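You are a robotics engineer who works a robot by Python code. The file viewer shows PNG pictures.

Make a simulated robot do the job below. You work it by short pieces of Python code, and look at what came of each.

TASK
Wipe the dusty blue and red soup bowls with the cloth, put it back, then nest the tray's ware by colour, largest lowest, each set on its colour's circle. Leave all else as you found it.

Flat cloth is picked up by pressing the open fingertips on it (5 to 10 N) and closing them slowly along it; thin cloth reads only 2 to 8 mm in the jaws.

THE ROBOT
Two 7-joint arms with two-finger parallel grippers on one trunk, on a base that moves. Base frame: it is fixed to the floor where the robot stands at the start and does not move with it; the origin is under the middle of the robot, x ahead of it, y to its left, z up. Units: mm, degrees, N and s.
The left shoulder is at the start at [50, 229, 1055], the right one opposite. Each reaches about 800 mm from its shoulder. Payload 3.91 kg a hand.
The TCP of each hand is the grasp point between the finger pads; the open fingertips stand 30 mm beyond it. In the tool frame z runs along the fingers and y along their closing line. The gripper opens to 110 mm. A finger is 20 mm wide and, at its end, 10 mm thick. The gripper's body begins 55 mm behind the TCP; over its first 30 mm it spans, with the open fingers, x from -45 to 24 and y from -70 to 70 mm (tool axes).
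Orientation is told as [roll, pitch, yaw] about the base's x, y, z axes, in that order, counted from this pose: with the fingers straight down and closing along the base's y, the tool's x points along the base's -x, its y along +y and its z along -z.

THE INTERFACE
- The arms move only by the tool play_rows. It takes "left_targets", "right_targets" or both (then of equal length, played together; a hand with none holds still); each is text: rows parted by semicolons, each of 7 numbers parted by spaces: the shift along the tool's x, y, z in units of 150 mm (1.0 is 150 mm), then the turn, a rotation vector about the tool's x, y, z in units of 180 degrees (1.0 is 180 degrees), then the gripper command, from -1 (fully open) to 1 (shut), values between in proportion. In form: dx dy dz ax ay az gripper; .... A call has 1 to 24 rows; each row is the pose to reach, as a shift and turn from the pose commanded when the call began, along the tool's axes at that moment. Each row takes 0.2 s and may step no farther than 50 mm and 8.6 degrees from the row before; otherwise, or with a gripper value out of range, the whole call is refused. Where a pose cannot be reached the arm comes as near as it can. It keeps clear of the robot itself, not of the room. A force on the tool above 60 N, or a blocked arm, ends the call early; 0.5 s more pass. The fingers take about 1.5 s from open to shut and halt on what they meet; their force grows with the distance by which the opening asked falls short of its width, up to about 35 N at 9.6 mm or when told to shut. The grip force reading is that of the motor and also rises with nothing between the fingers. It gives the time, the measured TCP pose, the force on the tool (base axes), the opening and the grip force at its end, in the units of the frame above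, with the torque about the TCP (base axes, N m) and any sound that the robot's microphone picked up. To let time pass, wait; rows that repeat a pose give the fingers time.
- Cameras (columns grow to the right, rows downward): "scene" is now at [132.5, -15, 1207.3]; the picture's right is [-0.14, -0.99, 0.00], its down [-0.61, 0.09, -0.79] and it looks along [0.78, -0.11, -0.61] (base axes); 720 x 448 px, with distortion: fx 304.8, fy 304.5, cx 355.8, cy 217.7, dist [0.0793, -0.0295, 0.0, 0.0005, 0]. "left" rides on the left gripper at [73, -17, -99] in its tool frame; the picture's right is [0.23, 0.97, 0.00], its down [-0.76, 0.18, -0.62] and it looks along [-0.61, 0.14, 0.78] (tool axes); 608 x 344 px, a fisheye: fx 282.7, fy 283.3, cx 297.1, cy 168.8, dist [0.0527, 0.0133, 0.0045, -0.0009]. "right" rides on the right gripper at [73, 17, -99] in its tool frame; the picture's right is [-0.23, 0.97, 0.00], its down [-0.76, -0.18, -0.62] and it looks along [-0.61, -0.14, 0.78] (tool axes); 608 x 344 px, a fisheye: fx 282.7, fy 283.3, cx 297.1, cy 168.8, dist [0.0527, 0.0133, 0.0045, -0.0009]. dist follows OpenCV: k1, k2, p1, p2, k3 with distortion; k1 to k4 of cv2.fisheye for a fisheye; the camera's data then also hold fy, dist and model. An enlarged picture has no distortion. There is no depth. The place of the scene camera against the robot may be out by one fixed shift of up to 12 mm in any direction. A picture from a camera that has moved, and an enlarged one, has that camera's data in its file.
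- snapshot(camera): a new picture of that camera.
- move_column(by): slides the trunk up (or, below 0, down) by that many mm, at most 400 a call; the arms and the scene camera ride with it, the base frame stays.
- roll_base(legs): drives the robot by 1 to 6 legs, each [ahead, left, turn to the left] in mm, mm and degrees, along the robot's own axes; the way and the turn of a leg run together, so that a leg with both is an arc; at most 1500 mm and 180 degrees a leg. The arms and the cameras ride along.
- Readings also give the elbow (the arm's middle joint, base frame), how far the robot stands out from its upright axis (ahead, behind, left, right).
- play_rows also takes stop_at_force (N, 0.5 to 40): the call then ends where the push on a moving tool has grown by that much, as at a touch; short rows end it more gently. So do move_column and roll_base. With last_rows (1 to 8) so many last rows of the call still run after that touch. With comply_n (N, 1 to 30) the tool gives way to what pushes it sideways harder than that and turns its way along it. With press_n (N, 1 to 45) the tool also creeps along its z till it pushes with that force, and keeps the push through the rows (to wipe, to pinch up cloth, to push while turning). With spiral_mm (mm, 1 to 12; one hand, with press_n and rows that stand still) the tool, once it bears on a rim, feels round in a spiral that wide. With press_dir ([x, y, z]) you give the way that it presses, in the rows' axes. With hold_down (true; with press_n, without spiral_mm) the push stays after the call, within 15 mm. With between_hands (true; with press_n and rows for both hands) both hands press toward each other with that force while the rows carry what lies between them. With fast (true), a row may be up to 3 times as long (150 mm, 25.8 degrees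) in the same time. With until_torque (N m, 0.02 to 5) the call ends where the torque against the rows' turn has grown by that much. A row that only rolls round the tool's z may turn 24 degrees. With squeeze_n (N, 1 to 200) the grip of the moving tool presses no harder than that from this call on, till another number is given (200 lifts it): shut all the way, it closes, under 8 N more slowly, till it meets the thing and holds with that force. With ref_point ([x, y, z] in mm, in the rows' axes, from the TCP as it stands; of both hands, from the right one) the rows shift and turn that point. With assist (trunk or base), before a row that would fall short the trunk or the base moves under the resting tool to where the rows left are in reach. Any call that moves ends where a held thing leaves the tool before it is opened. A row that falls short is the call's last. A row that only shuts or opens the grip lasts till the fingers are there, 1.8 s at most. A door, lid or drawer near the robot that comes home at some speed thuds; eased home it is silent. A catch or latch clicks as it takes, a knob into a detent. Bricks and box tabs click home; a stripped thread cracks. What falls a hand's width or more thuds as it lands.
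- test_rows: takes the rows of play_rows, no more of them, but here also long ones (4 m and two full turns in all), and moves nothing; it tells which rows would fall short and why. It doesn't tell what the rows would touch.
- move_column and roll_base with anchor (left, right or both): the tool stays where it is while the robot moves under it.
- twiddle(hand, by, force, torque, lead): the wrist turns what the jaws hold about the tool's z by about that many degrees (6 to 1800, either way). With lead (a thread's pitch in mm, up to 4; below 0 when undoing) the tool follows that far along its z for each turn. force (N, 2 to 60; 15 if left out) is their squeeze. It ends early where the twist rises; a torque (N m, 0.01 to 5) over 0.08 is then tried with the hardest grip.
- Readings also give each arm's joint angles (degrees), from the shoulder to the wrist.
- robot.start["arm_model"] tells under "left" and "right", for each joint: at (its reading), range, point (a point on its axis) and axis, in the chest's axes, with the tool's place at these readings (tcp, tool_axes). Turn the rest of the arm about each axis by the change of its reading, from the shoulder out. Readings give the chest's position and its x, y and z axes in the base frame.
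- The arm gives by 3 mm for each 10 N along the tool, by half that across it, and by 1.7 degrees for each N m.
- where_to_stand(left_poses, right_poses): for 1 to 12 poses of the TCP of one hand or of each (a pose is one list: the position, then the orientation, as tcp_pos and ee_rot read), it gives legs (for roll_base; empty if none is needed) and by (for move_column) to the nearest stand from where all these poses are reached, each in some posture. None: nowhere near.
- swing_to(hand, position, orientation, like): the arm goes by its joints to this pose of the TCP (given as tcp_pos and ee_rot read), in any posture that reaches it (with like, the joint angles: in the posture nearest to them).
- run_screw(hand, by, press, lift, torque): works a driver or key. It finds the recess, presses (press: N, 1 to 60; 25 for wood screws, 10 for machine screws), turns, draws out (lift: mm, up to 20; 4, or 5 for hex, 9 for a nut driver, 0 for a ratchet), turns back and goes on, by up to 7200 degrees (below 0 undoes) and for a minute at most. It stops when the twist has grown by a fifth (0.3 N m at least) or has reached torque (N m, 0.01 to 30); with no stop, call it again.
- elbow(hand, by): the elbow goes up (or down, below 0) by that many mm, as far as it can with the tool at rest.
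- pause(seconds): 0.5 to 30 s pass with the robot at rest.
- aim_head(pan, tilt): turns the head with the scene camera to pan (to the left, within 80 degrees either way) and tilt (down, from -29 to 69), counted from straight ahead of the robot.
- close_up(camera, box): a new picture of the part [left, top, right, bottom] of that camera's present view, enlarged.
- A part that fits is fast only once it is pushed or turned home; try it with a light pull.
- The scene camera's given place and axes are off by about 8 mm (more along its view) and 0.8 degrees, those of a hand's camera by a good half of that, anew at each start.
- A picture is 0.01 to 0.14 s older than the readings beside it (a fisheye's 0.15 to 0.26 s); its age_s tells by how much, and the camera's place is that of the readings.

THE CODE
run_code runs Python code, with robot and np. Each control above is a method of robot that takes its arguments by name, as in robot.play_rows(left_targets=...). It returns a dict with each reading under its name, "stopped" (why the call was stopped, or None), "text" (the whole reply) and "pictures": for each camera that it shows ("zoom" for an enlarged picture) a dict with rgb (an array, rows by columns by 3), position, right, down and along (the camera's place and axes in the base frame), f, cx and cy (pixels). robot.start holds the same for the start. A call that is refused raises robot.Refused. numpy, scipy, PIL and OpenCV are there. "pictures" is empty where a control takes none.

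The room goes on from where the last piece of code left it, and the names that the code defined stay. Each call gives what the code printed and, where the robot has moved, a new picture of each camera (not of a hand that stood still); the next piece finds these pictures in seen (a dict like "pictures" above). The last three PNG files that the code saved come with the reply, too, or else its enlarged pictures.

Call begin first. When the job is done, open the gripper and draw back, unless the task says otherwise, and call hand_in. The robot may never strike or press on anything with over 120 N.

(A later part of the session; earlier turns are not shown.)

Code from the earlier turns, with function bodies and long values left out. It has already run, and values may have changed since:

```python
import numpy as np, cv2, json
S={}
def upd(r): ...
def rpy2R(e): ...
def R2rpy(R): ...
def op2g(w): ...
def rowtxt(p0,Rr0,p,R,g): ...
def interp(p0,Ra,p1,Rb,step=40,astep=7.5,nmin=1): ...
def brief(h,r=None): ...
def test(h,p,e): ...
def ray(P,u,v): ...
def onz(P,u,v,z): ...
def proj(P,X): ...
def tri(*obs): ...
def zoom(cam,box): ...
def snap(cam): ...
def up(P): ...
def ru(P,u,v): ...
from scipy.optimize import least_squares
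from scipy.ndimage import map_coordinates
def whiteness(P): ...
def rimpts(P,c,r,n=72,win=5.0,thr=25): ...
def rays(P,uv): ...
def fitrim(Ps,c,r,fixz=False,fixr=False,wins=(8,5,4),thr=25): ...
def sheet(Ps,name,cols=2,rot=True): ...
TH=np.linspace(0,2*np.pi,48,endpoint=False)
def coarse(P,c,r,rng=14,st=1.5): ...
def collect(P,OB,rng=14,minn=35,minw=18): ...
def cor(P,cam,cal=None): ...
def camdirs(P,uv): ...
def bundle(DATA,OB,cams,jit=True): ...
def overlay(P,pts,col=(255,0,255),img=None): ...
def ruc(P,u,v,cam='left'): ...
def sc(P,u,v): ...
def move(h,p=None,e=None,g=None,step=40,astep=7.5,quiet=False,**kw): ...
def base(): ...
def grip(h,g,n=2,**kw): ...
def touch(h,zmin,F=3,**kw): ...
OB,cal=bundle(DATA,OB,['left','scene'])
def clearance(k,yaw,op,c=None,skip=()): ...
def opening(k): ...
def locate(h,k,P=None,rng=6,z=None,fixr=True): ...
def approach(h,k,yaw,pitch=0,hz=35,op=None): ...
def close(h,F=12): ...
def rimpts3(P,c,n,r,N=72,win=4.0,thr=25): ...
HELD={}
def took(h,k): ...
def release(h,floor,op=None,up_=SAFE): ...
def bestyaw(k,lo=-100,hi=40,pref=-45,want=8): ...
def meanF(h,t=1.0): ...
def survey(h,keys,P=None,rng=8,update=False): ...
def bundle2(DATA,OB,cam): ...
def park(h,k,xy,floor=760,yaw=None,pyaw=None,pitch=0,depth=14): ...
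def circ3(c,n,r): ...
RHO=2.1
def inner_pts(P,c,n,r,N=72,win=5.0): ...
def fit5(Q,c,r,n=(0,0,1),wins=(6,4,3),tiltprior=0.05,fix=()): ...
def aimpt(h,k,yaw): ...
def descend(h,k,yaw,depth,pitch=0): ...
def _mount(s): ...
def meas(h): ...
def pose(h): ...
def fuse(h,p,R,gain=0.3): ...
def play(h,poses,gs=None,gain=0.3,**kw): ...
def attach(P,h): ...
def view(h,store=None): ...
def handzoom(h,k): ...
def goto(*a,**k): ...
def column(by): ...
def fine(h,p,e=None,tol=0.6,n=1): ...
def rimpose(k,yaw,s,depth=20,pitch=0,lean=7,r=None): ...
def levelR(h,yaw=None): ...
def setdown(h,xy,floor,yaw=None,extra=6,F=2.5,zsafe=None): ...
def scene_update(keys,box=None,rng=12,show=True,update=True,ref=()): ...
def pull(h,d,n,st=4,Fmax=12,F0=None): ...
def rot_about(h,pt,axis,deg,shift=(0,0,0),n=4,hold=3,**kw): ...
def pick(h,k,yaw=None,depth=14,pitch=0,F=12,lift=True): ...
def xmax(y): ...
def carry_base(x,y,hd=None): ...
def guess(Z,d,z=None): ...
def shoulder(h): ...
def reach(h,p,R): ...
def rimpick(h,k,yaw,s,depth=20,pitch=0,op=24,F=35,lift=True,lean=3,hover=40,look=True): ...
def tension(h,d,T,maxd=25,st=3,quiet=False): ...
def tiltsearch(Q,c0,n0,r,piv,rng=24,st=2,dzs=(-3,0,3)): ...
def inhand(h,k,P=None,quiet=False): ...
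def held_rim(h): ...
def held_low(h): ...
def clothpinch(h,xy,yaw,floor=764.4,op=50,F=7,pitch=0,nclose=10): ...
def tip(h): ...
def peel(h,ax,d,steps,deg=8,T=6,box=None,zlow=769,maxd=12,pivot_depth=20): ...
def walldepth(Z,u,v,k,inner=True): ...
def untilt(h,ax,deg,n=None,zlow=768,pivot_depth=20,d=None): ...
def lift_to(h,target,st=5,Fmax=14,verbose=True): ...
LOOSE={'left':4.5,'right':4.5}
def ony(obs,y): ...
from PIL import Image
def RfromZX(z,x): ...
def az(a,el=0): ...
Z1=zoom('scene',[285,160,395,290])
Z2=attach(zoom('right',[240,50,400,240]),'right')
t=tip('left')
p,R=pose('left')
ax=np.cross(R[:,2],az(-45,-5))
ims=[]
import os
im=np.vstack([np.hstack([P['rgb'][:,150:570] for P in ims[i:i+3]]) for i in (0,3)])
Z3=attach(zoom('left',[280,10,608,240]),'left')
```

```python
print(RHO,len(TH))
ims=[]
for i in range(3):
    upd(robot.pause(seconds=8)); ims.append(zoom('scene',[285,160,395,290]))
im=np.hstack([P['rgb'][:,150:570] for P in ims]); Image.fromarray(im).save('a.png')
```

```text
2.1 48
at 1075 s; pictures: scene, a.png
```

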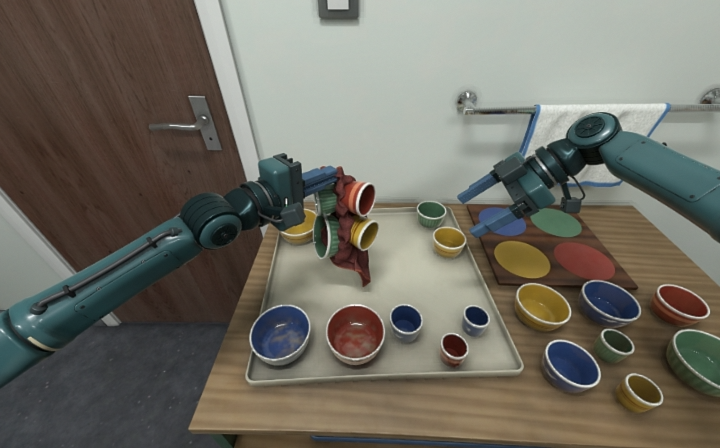

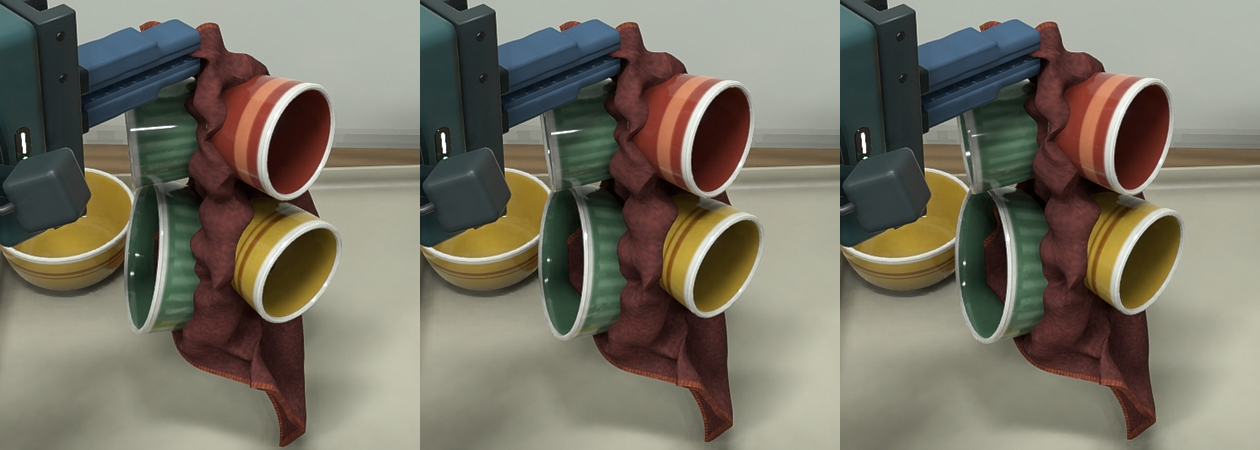

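```python
def basis(n):
    n=np.array(n,float)/np.linalg.norm(n); k=np.array([0,0,1.]) if abs(n[2])<0.9 else np.array([0,1.,0])
    a=np.cross(n,k); a/=np.linalg.norm(a); return n,a,np.cross(n,a)
def circg(c,n,r):
    n,a,b=basis(n); return np.array(c)+r*(np.outer(np.cos(TH),a)+np.outer(np.sin(TH),b))
def inner_g(P,c,n,r,N=72,win=5.0):
    W=whiteness(P); n,a,b=basis(n)
    ds=np.linspace(-win,win,41)-RHO; out=[]
    for t in np.linspace(0,2*np.pi,N,endpoint=False):
        uv=proj(P,np.array(c)+np.outer(r+ds,np.cos(t)*a+np.sin(t)*b))
        if uv.min()<2 or uv[:,0].max()>W.shape[1]-3 or uv[:,1].max()>W.shape[0]-3: continue
        w=map_coordinates(W,[uv[:,1],uv[:,0]],order=1); g=np.convolve(np.gradient(w),[1,2,3,2,1],'same')/9
        if w.max()-w.min()<30: continue
        c_=[i for i in range(2,39) if g[i]>=g[i-1] and g[i]>=g[i+1] and g[i]>0.55*g.max()]
        if not c_: continue
        i=c_[0]; m=i+0.5*(g[i-1]-g[i+1])/(g[i-1]-2*g[i]+g[i+1]-1e-9)
        out.append([np.interp(m,np.arange(41),uv[:,0]),np.interp(m,np.arange(41),uv[:,1])])
    return np.array(out)
def _res(O,D,c,nn,r,rho):
    X=O+D*(((c-O)@nn)/(D@nn))[:,None]-c
    rr=np.linalg.norm(X,axis=1); de=(D*X).sum(1)/rr; dn=D@nn
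    return (rr-r)*abs(dn)/np.hypot(dn,de)+rho
def fitpts(obs,c,n,r,rho=0):
    # obs: list of (Q, uv array)
    n0,a,b=basis(n); RS=[rays(Q,uv) for Q,uv in obs]
    def res(q):
        nn=n0+q[3]*a+q[4]*b; nn/=np.linalg.norm(nn)
        return np.concatenate([_res(O,D,q[:3],nn,r,rho) for O,D in RS]+[0.01*np.degrees(q[3:])])
    s=least_squares(res,np.array([*c,0,0.]),loss='cauchy',f_scale=0.3 if rho else 1.5); q=s.x
    nn=n0+q[3]*a+q[4]*b; return q[:3],nn/np.linalg.norm(nn),len(s.fun)-2,float(np.median(abs(s.fun)))
def fitg(Qs,c,n,r,wins=(7,5,3,3)):
    N,e=0,9
    for win in wins:
        obs=[(Q,inner_g(Q,c,n,r,win=win)) for Q in Qs]; obs=[o for o in obs if len(o[1])>5]
        if sum(len(o[1]) for o in obs)<12: break
        c,n,N,e=fitpts(obs,c,n,r,RHO)
    return np.array(c),np.array(n),N,e
def ael(n): return np.degrees([np.arctan2(n[1],n[0]),np.arcsin(n[2])]).round(1)
Z=zoom('scene',[285,160,395,290]); Q=cor(Z,'scene')
uv=np.array([[1160-840+150,85],[1172-840+150,125],[1155-840+150,172],[1125-840+150,195],[1108-840+150,150],[1125-840+150,98]],float)
o,d=ray(Q,uv[:,0].mean(),uv[:,1].mean()); c0=o+d*((760-o[0])/d[0]); print(c0)
c,n,N,e=fitpts([(Q,uv)],c0,az(-115,-5),30.5); print(c,ael(n),N,e)
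c,n,N,e=fitg([Q],c,n,30.5); print(c,ael(n),N,e)
Z2=attach(zoom('right',[240,50,400,240]),'right'); Q2=cor(Z2,'right')
Image.fromarray(overlay(Q,circg(c,n,30.5))).save('a.png'); Image.fromarray(overlay(Q2,circg(c,n,30.5))[::-1,::-1]).save('b.png')
cR4,nR4=c,n
```

```text
[ 760.    -66.93 1012.88]
[ 745.9   -66.21 1022.71] [-124.     7.3] 6 0.314882209621278
[ 746.1   -67.3  1023.43] [-123.4    6.6] 72 0.05753808326057874
at 1075 s; pictures: a.png, b.png
```

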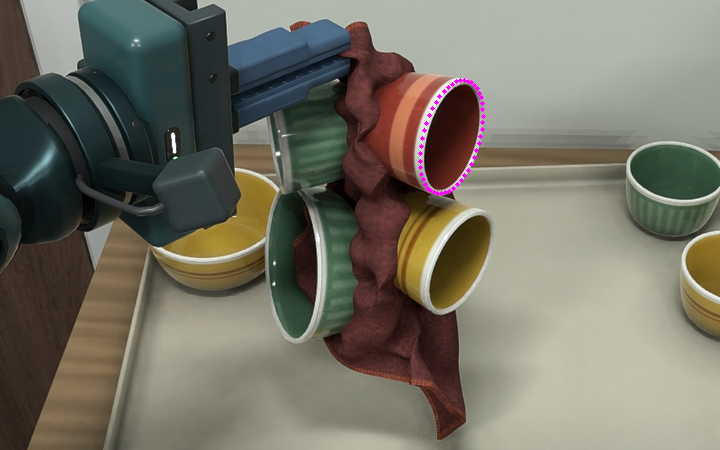

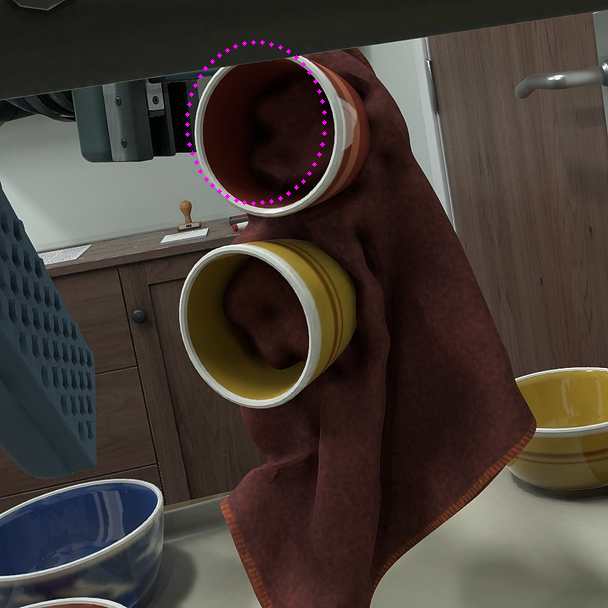

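```python
def airpose(c,n,r,s,xhint,depth=20,lean=5):
    # pinch the wall at rim point c+r*s ; fingers go along -n, leaned toward the axis
    n=np.array(n,float); s=np.array(s,float); s=s-n*(s@n); s/=np.linalg.norm(s)
    z=-n*np.cos(np.radians(lean))-s*np.sin(np.radians(lean))
    x=np.cross(s,n); x*=np.sign(x@np.array(xhint,float)); R=RfromZX(z,x)
    return np.array(c)+(r-0.3)*s-R[:,2]*(30-depth),R
t,RR=airpose(cR4+[0,0,-3],nR4,30.5,[0,0,1],az(-33)); print(t,R2rpy(RR),reach('right',t,RR))
r=move('right',t-RR[:,2]*130,RR,g=op2g(26),step=20,astep=6)
print(S['right_joint angles'],S['right_elbow'])
r=move('right',t-RR[:,2]*75,RR,step=20)
upd(robot.pause(seconds=1))
def look_rim(h,c,n,r,m=25):
    P0=attach(snap(h),h); uv=proj(cor(P0,h),circg(c,n,r+m))
    box=[max(0,uv[:,0].min()),max(0,uv[:,1].min()),min(608,uv[:,0].max()),min(344,uv[:,1].max())]
    return cor(attach(zoom(h,box),h),h)
Q2=look_rim('right',cR4,nR4,30.5)
c,n,N,e=fitg([Q2],cR4+[2,0,-4],nR4,30.5); print(c,ael(n),N,e)
Image.fromarray(np.rot90(overlay(Q2,circg(c,n,30.5)),1)).save('b.png')
```

```text
[ 742.61  -72.6  1052.43] [-78.44   0.   146.63] 444.8913394467068
right p=[672.5, -179.7, 1079.5] rot=[-78.3, 0.2, 146.4] F=[-0.8, -0.3, 0.7] open=25.6 gf=0.1
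[46.7, 59.1, -55.1, 113.3, 100.0, -18.9, -121.3] [347.4, -539.9, 1099.8]
right p=[701.7, -133.6, 1068.2] rot=[-78.2, 0.3, 146.9] F=[-0.1, 0.1, 0.5] open=25.6 gf=0.0
[ 751.24  -72.22 1018.11] [-121.4    6.6] 72 0.030917072843468674
at 1081 s; pictures: scene, right, b.png
```

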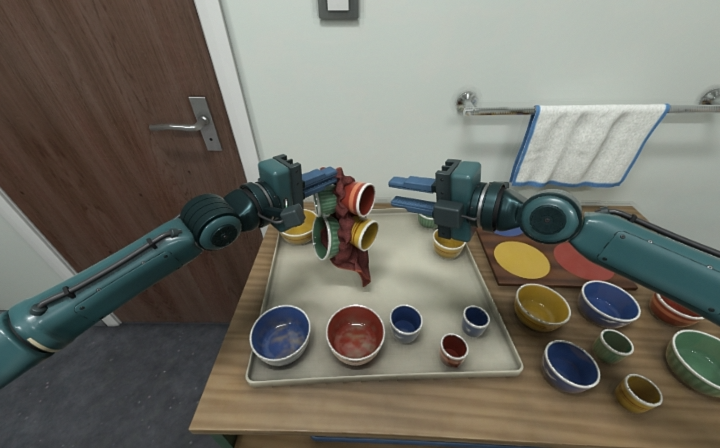

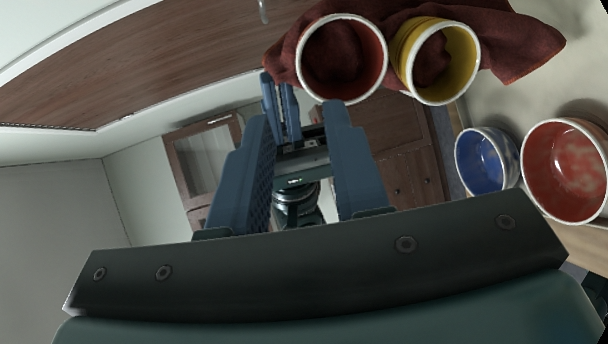

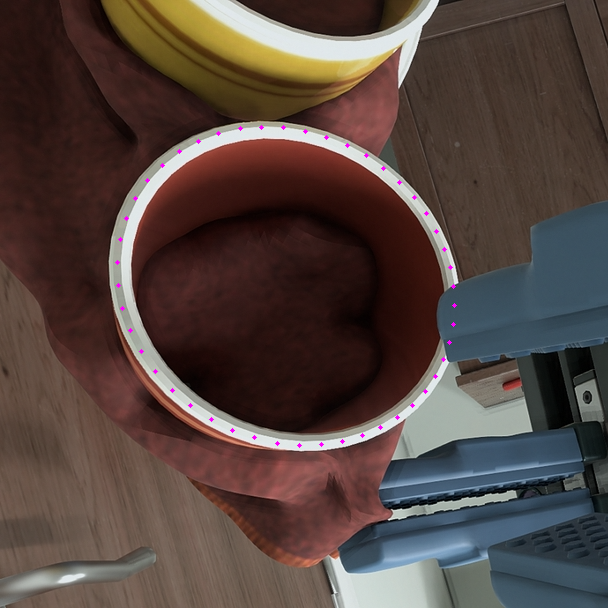

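```python
cR4,nR4=c,n
t,RR=airpose(cR4,nR4,30.5,[0,0,1],az(-33),depth=22)
r=move('right',t-RR[:,2]*32,RR,step=15)
Q2=look_rim('right',cR4,nR4,30.5); c,n,N,e=fitg([Q2],cR4,nR4,30.5); print(c,ael(n),N,e)
assert np.linalg.norm(c-cR4)<5 and N>30
cR4,nR4=c,n
t,RR=airpose(cR4,nR4,30.5,[0,0,1],az(-33),depth=22)
r=move('right',t,RR,step=6)
close('right',35)
p,R=pose('right'); HELD['right']={'k':'R4','c':R.T@(cR4-p),'n':R.T@nR4,'p':p,'R':R}
brief('left')
def both(name='a.png',box=(270,150,430,300)):
    Z=zoom('scene',box); Image.fromarray(Z['rgb']).save(name); return Z
both()
Q2=look_rim('right',cR4,nR4,30.5,m=40); Image.fromarray(np.rot90(Q2['rgb'],-1)).save('b.png')
```

```text
right p=[732.8, -101.9, 1054.9] rot=[-78.5, -0.2, 148.7] F=[-0.6, -0.1, -0.6] open=25.6 gf=0.0
[ 752.5   -72.65 1016.62] [-120.5    6.4] 63 0.023547345884589177
right p=[750.8, -78.0, 1046.4] rot=[-78.7, 0.2, 149.6] F=[0.4, -0.8, -0.1] open=25.6 gf=0.0
right p=[750.5, -78.0, 1046.5] rot=[-78.6, 0.2, 149.5] F=[-1.1, 0.2, 0.3] open=4.2 gf=34.6
left p=[751.8, 12.7, 1063.0] rot=[-85.1, 0.1, 45.0] F=[-0.5, 0.5, -3.6] open=3.8 gf=23.7
at 1085 s; pictures: scene, right, a.png, b.png
```

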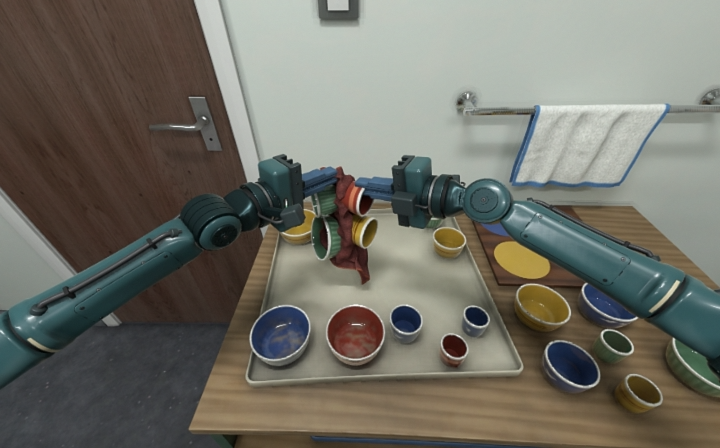

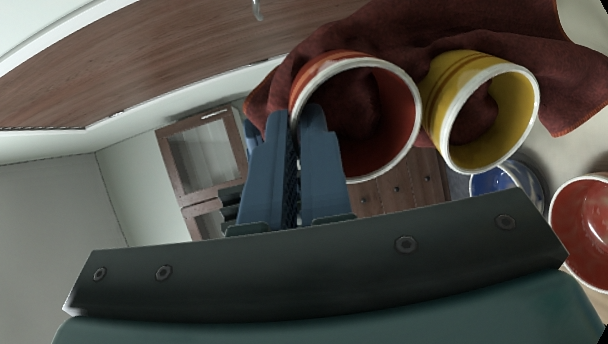

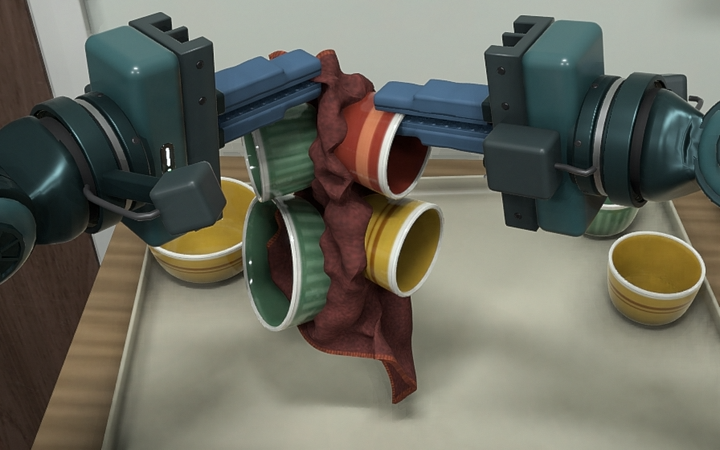

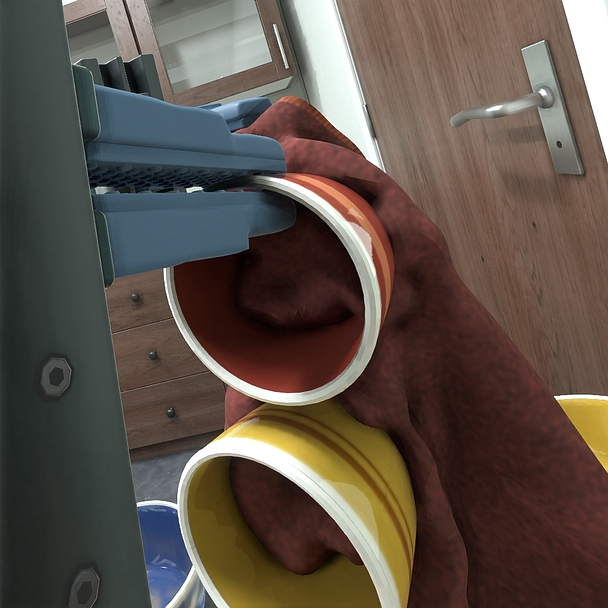

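```python
def mf():
    upd(robot.pause(seconds=1.0)); return np.array(S.get('left_mean force',S['left_force'])),np.array(S.get('right_mean force',S['right_force']))
r=robot.pause(seconds=1); print(r['text'])
for i in range(5):
    p,R=pose('left'); move('left',p+[0,1,-10],R,step=5,quiet=True); a,b=mf(); print(tip('left').round(0),a,b,S['left_opening'],S['right_opening'])
both()
Q2=look_rim('right',cR4,nR4,30.5,m=40); Image.fromarray(np.rot90(Q2['rgb'],-1)).save('b.png')
Z3=attach(zoom('left',[200,0,500,220]),'left'); Image.fromarray(np.rot90(Z3['rgb'],-1)).save('c.png')
```

```text
time_s: 1086.3
left_tcp_pos: [752.2, 12.8, 1063.1]
left_ee_rot: [-85.1, 0.1, 45.0]
left_force: [-0.6, 0.6, -3.1]
left_mean force: [0.19, 0.46, -3.05]
left_torque: [0.16, 0.12, 0.01]
left_opening: 3.7
left_grasp_force: 22.7
left_joint angles: [44.0, 37.7, -52.2, 99.5, 49.1, -14.9, 97.1]
left_elbow: [403.7, 351.0, 1038.6]
right_tcp_pos: [749.6, -76.7, 1047.0]
right_ee_rot: [-78.6, 0.2, 149.5]
right_force: [-0.5, 0.5, 0.2]
right_mean force: [0.21, -0.59, 0.05]
right_torque: [-0.05, -0.02, 0.01]
right_opening: 4.2
right_grasp_force: 35.0
right_joint angles: [53.2, 34.0, -59.8, 90.0, 97.0, -22.4, -127.9]
right_elbow: [434.0, -441.8, 1065.1]
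trunk travel left (down, up): [-432.0, 71.0]
robot x, y, heading: [167.0, -53.1, -0.2]
stands out: [615.0, 295.0, 480.0, 462.0]
chest position: [166.1, -52.4, 1213.8]
chest axes: [[1.0, -0.0021, -0.0004], [0.0021, 1.0, 0.0], [0.0004, 0.0, 1.0]]
head pan, tilt: [-0.1, 40.1]
stops so far: 1
[ 775.   -8. 1050.] [ 0.13  0.03 -1.87] [ 0.25 -0.29 -0.18] 3.7 4.2
[ 775.   -6. 1039.] [-0.11  0.18 -0.93] [-0.2   0.07  0.16] 3.7 4.2
[ 775.   -5. 1030.] [0.43 1.38 0.97] [-0.35 -1.68  0.06] 3.7 4.2
[ 775.   -4. 1021.] [0.48 2.24 4.34] [-0.71 -2.28 -2.64] 3.5 4.2
[ 775.   -3. 1013.] [0.   2.52 6.64] [-0.16 -2.7  -4.57] 3.8 4.2
at 1097 s; pictures: scene, left, a.png, b.png, c.png
```

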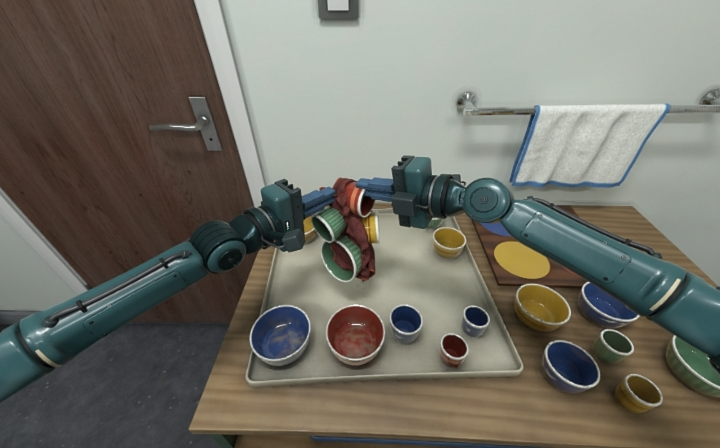

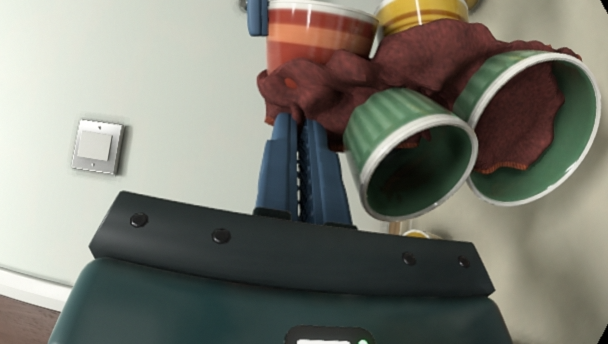

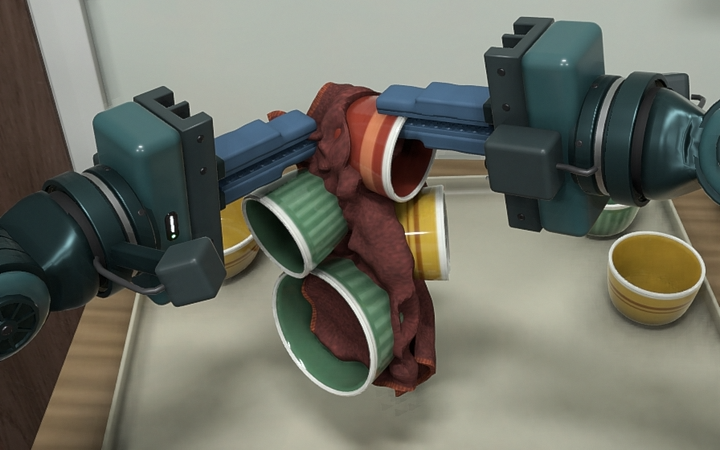

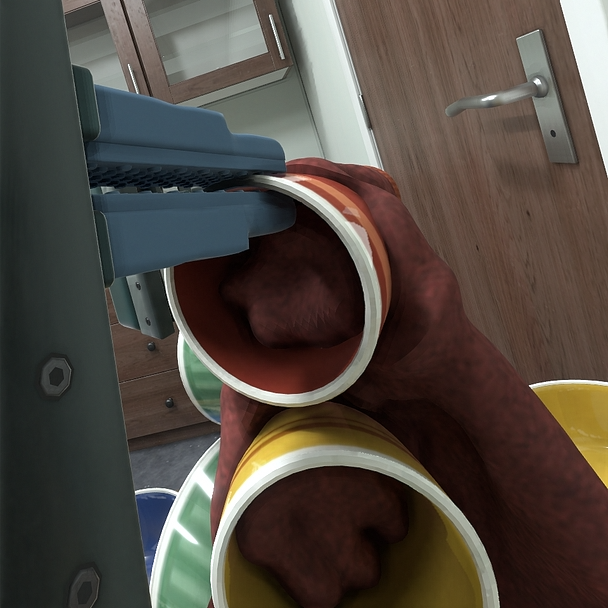

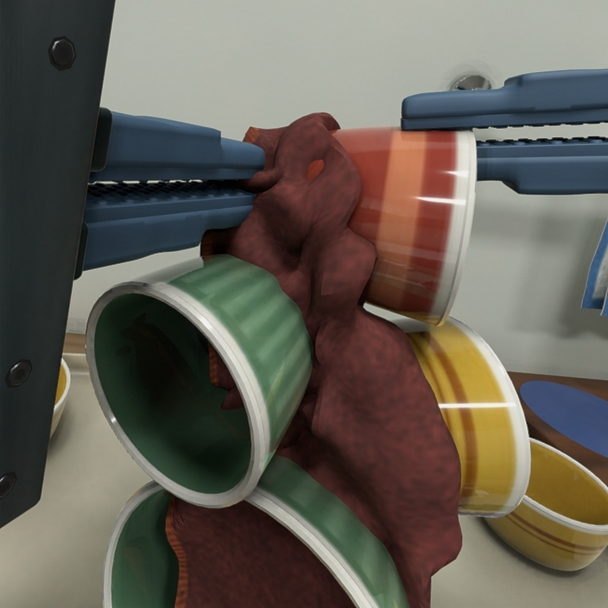

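```python
LOOSE['left']=9; LOOSE['right']=9
d=-nR4
p,R=pose('left'); move('left',p+[0,0,10],R,step=5,quiet=True)
for i in range(8):
    p,R=pose('left'); move('left',p+d*5,R,step=2.5,quiet=True); a,b=mf(); print(tip('left').round(0),a,b,S['left_opening'],S['right_opening'])
    if abs(b@d)>8: break
def trio(m=40):
    both()
    H=HELD['right']; p,R=pose('right')
    Q2=look_rim('right',p+R@H['c'],R@H['n'],OB[H['k']][3],m=m); Image.fromarray(np.rot90(Q2['rgb'],-1)).save('b.png')
    Z3=attach(zoom('left',[200,0,500,220]),'left'); Image.fromarray(np.rot90(Z3['rgb'],-1)).save('c.png')
trio()
```

```text
[ 777.    1. 1022.] [ 0.19 -0.38  2.85] [-0.28  0.22 -0.64] 3.9 4.2
[ 780.    5. 1022.] [-0.38 -2.34  3.22] [ 0.48  2.19 -1.31] 4.0 4.2
[ 782.    8. 1021.] [-1.03 -3.74  3.77] [ 0.83  3.74 -1.83] 4.0 4.2
[ 784.   12. 1021.] [-1.7  -5.31  4.26] [ 1.88  5.17 -2.22] 4.0 4.2
[ 786.   15. 1021.] [-2.46 -7.05  5.49] [ 2.19  7.13 -3.35] 4.0 4.2
[ 788.   18. 1021.] [-3.53 -9.52  5.92] [ 3.29  9.57 -4.15] 4.0 4.2
at 1110 s; pictures: scene, right, left, a.png, b.png, c.png
```

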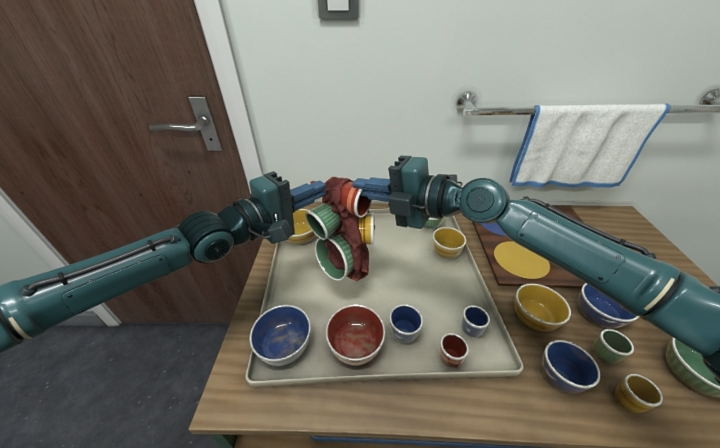

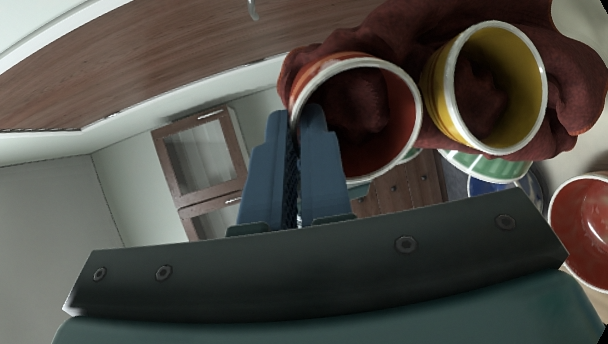

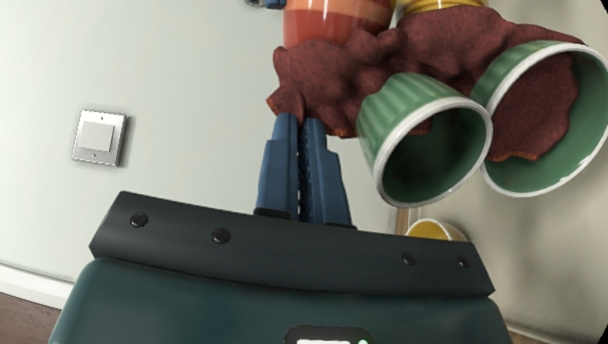

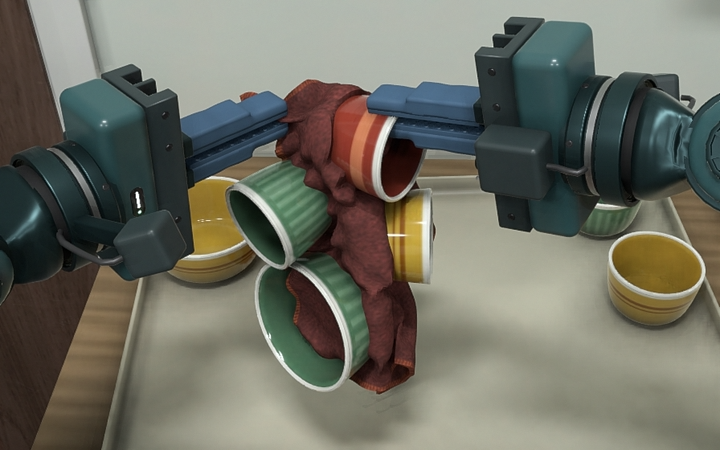

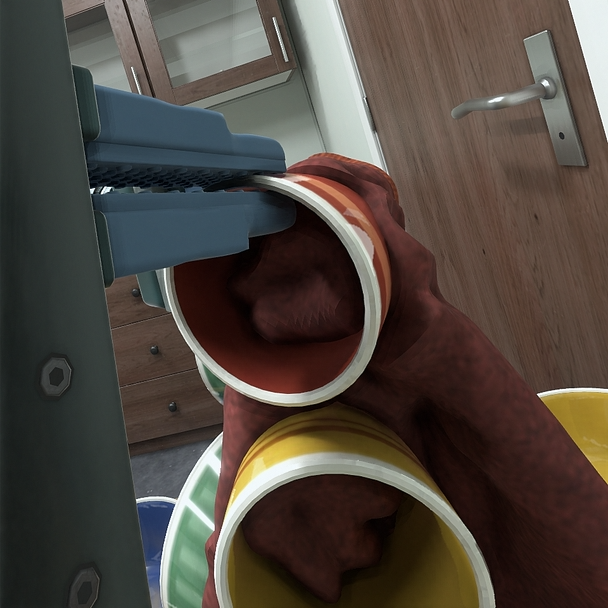

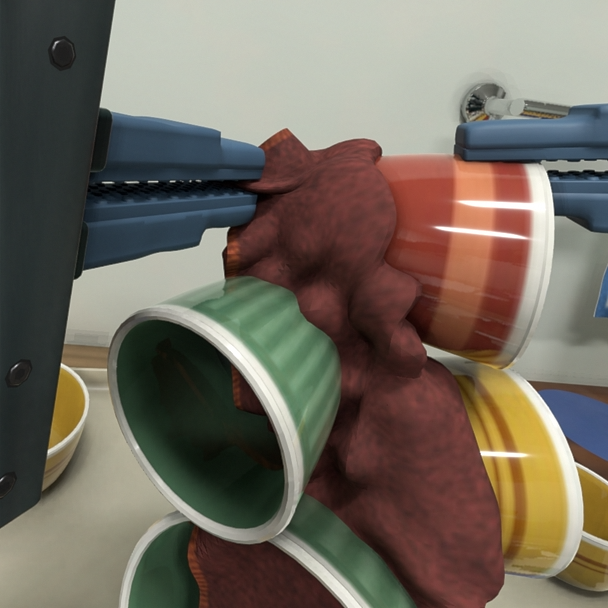

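```python
p,R=pose('left'); move('left',p-d*25,R,step=5,quiet=True)
move('left',np.array([773,-8,1058])-30*R[:,2],R,step=5); print(mf())
print(S["right joints allow a turn about the tool's z of"])
def cupframe(h='right'):
    H=HELD[h]; p,R=pose(h); return p+R@H['c'],R@H['n']
def lz(): return attach(zoom('left',[200,0,500,220]),'left')
def rz(m=40):
    c,n=cupframe(); return look_rim('right',c,n,OB[HELD['right']['k']][3],m=m)
A=[lz()]; B=[rz()]
c,n=cupframe()
for i in range(2):
    rot_about('right',c,-n,25,n=8,hold=3); print(S['right_torque'],S['right_joint angles']); upd(robot.pause(seconds=1)); A.append(lz()); B.append(rz())
Image.fromarray(np.vstack([np.hstack([np.rot90(P['rgb'],-1) for P in A]),np.hstack([np.rot90(P['rgb'],-1) for P in B])])).resize((1500,1000)).save('b.png')
both()
```

```text
left p=[753.7, 16.3, 1058.1] rot=[-85.0, 0.1, 44.9] F=[-0.9, -0.4, -2.8] open=3.6 gf=23.6
(array([-0.11,  0.19, -3.01]), array([-0.09, -0.09,  0.28]))
[350.0, -40.0]
[759.9, -82.2, 1046.5] [-77.9, -25.1, 146.9] F [-1.9, 1.9, -0.4] other [2.2, -1.3, -2.7] open 4.2 3.6 
[-0.06, -0.06, 0.14] [53.4, 32.8, -58.2, 85.4, 108.0, -26.1, -114.3]
[767.1, -86.0, 1038.7] [-75.5, -49.4, 143.3] F [-5.9, 3.9, 0.5] other [6.8, -3.7, -4.1] open 4.1 3.7 
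[-0.03, -0.18, 0.4] [52.7, 31.3, -56.7, 80.6, 118.2, -29.7, -101.7]
at 1122 s; pictures: scene, right, left, b.png, a.png
```

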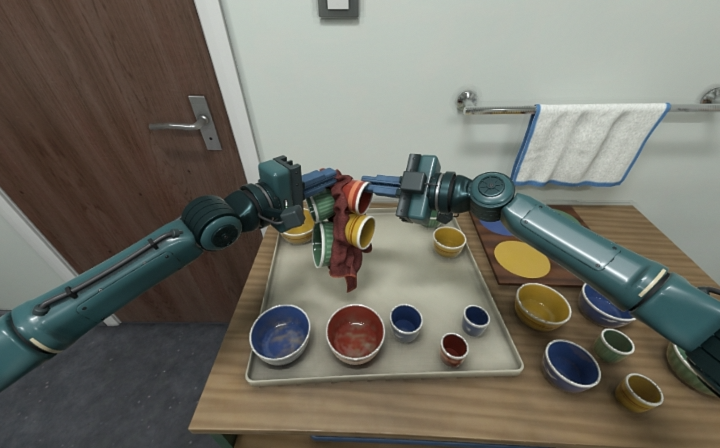

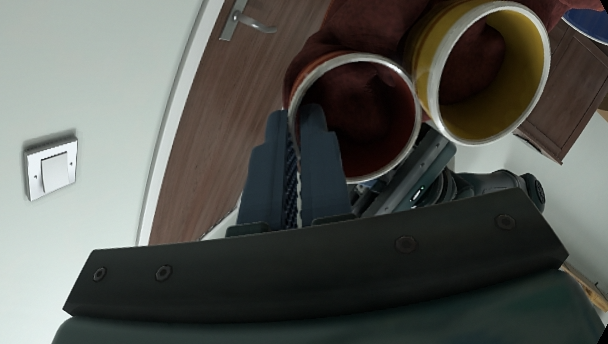

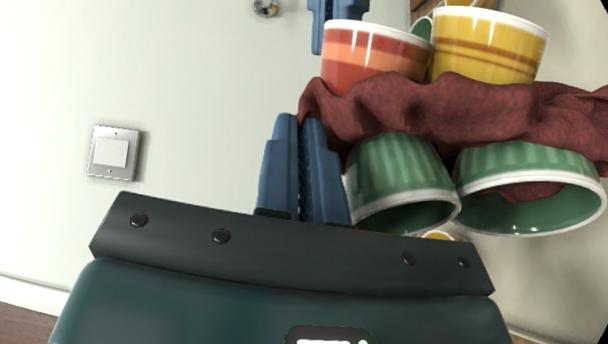

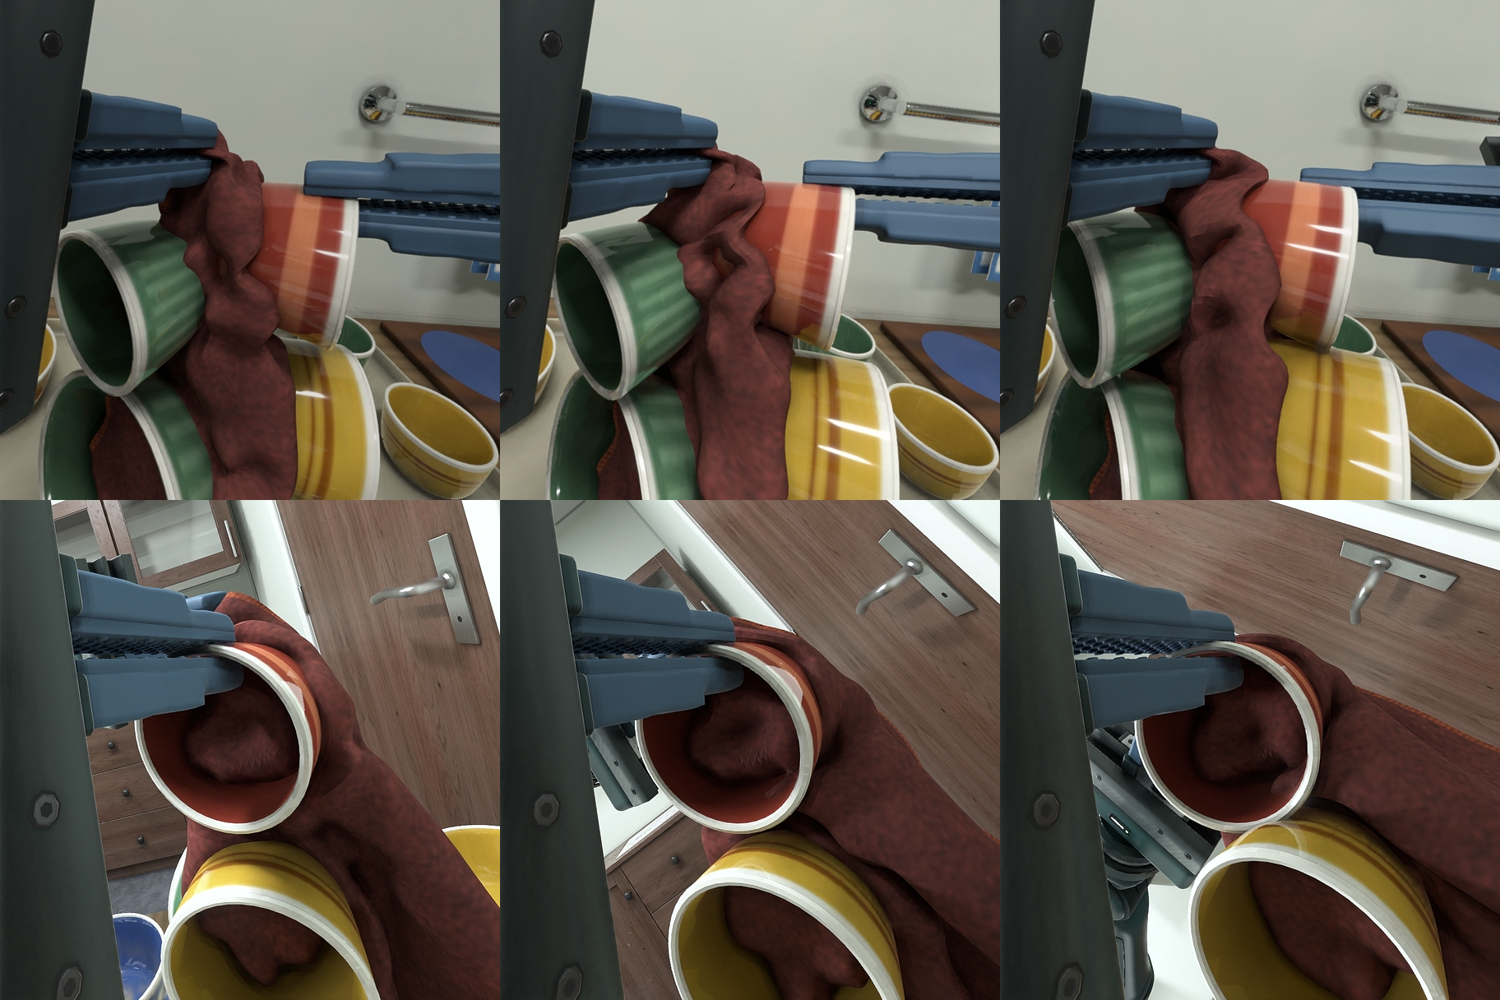

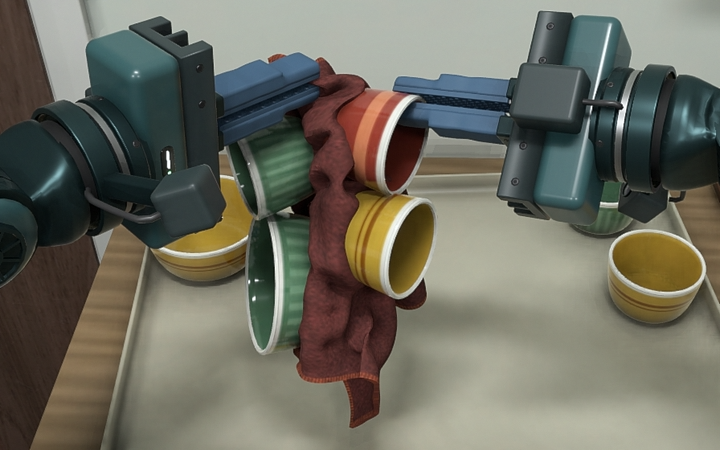

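```python
c,n=cupframe(); rot_about('right',c,-n,-50,n=12,hold=3); print(mf())
c,n=cupframe()
grip('right',op2g(26),n=3)
p,R=pose('right'); move('right',p-R[:,2]*45,R,step=8)
upd(robot.pause(seconds=3))
Q2=look_rim('right',c,n,30.5); c1,n1,N,e=fitg([Q2],c,n,30.5); print(c1,ael(n1),N,e,c1-c)
Image.fromarray(np.rot90(overlay(Q2,circg(c1,n1,30.5)),-1)).save('b.png'); both()
```

```text
[750.0, -77.5, 1050.1] [-78.5, 0.1, 149.5] F [1.4, -0.2, -0.3] other [-0.3, 0.6, -3.9] open 4.1 3.7 
(array([-0.41,  0.18, -2.89]), array([ 0.62, -0.38, -0.14]))
right p=[726.9, -114.7, 1058.5] rot=[-78.5, 0.0, 149.5] F=[-0.1, 0.4, 0.4] open=25.9 gf=0.1
[ 759.06  -72.37 1008.51] [-115.8    0.7] 65 0.021398452832378734 [ 6.56  0.29 -8.11]
at 1132 s; pictures: scene, right, b.png, a.png
```

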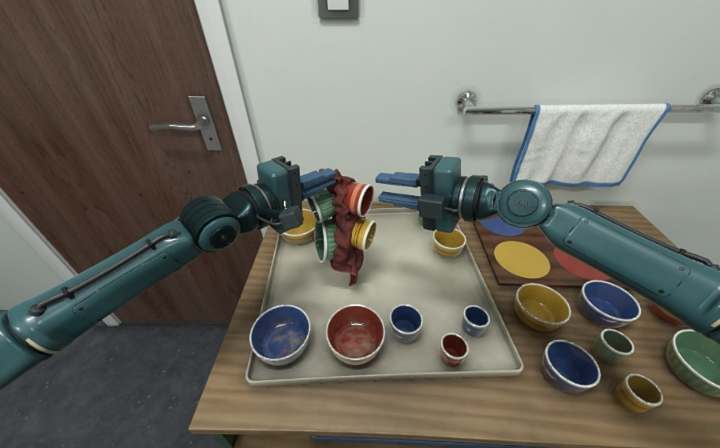

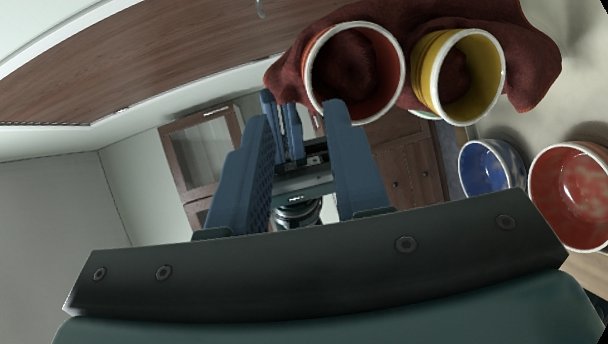

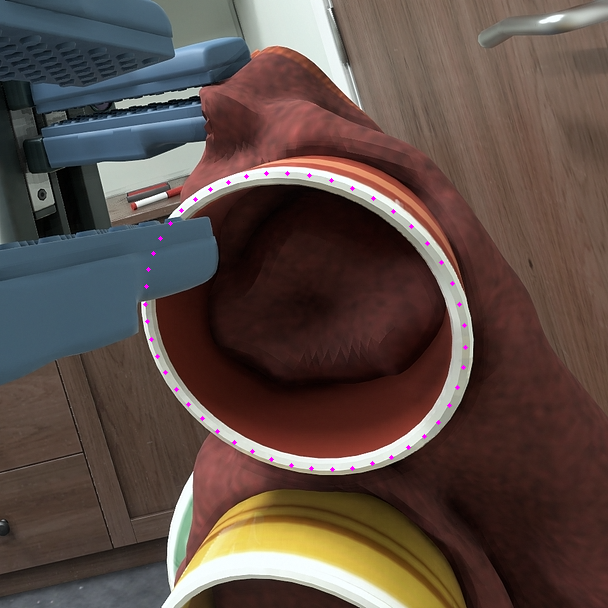

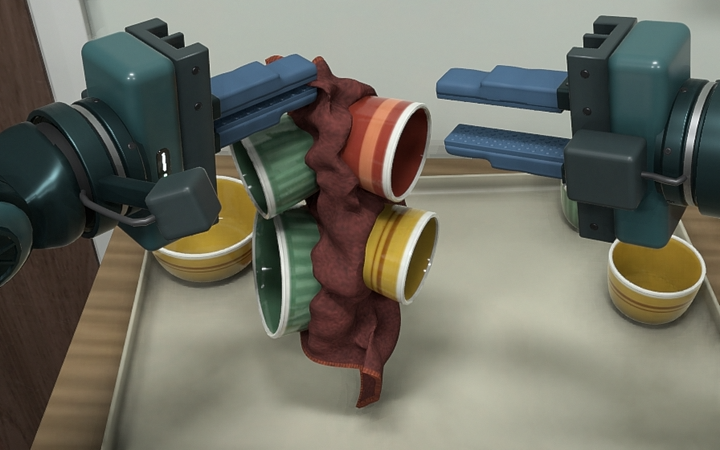

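```python
def airpick(h,k,c,n,ang,depth=22,op=26,F=35,xs=1,lean=5,pre=60):
    r_=OB[k][3]
    def ps(c,n):
        n_,a,b=basis(n); upv=-b if b[2]<0 else b; side=np.cross(upv,n_)   # side: to the right, seen from the hand
        s=np.cos(np.radians(ang))*upv+np.sin(np.radians(ang))*side
        xh=xs*(np.cos(np.radians(ang))*side-np.sin(np.radians(ang))*upv)
        return airpose(c,n,r_,s,xh,depth=depth,lean=lean)
    t,R=ps(c,n); print('target',t,R2rpy(R),'reach %.0f'%reach(h,t,R))
    r=move(h,t-R[:,2]*pre,R,g=op2g(op),step=15,astep=6,quiet=True); assert r['err']<6 and r['aerr']<2.5
    upd(robot.pause(seconds=0.5))
    Q=look_rim(h,c,n,r_); c1,n1,N,e=fitg([Q],c,n,r_); print(c1,ael(n1),N,e); assert N>30 and e<0.15 and np.linalg.norm(c1-c)<12
    c,n=c1,n1; t,R=ps(c,n)
    r=move(h,t-R[:,2]*(depth+10),R,step=12,quiet=True); upd(robot.pause(seconds=0.5))
    Q=look_rim(h,c,n,r_); c1,n1,N,e=fitg([Q],c,n,r_); print(c1,ael(n1),N,e); assert N>30 and e<0.15 and np.linalg.norm(c1-c)<6
    c,n=c1,n1; t,R=ps(c,n)
    move(h,t,R,step=6,quiet=True); close(h,F)
    p,R=pose(h); HELD[h]={'k':k,'c':R.T@(c-p),'n':R.T@n,'p':p,'R':R}
    return c,n
n_,a,b=basis(n1); upv=-b if b[2]<0 else b; print(upv,np.cross(upv,n_))
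LOOSE['right']=4.5
cR4,nR4=airpick('right','R4',c1,n1,55)
trio()
```

```text
[0.01 0.01 1.  ] [ 0.9  -0.44  0.  ]
target [ 778.47  -90.38 1026.33] [-83.84 -54.99 153.23] reach 523
[ 759.15  -72.48 1008.04] [-115.3    0.3] 66 0.027985625970454953
[ 759.68  -72.   1006.78] [-115.2   -0.1] 62 0.02399894207025066
right p=[779.6, -90.6, 1025.5] rot=[-85.3, -54.9, 154.9] F=[-1.3, -0.7, 0.2] open=4.7 gf=35.1
at 1140 s; pictures: scene, right, a.png, b.png, c.png
```

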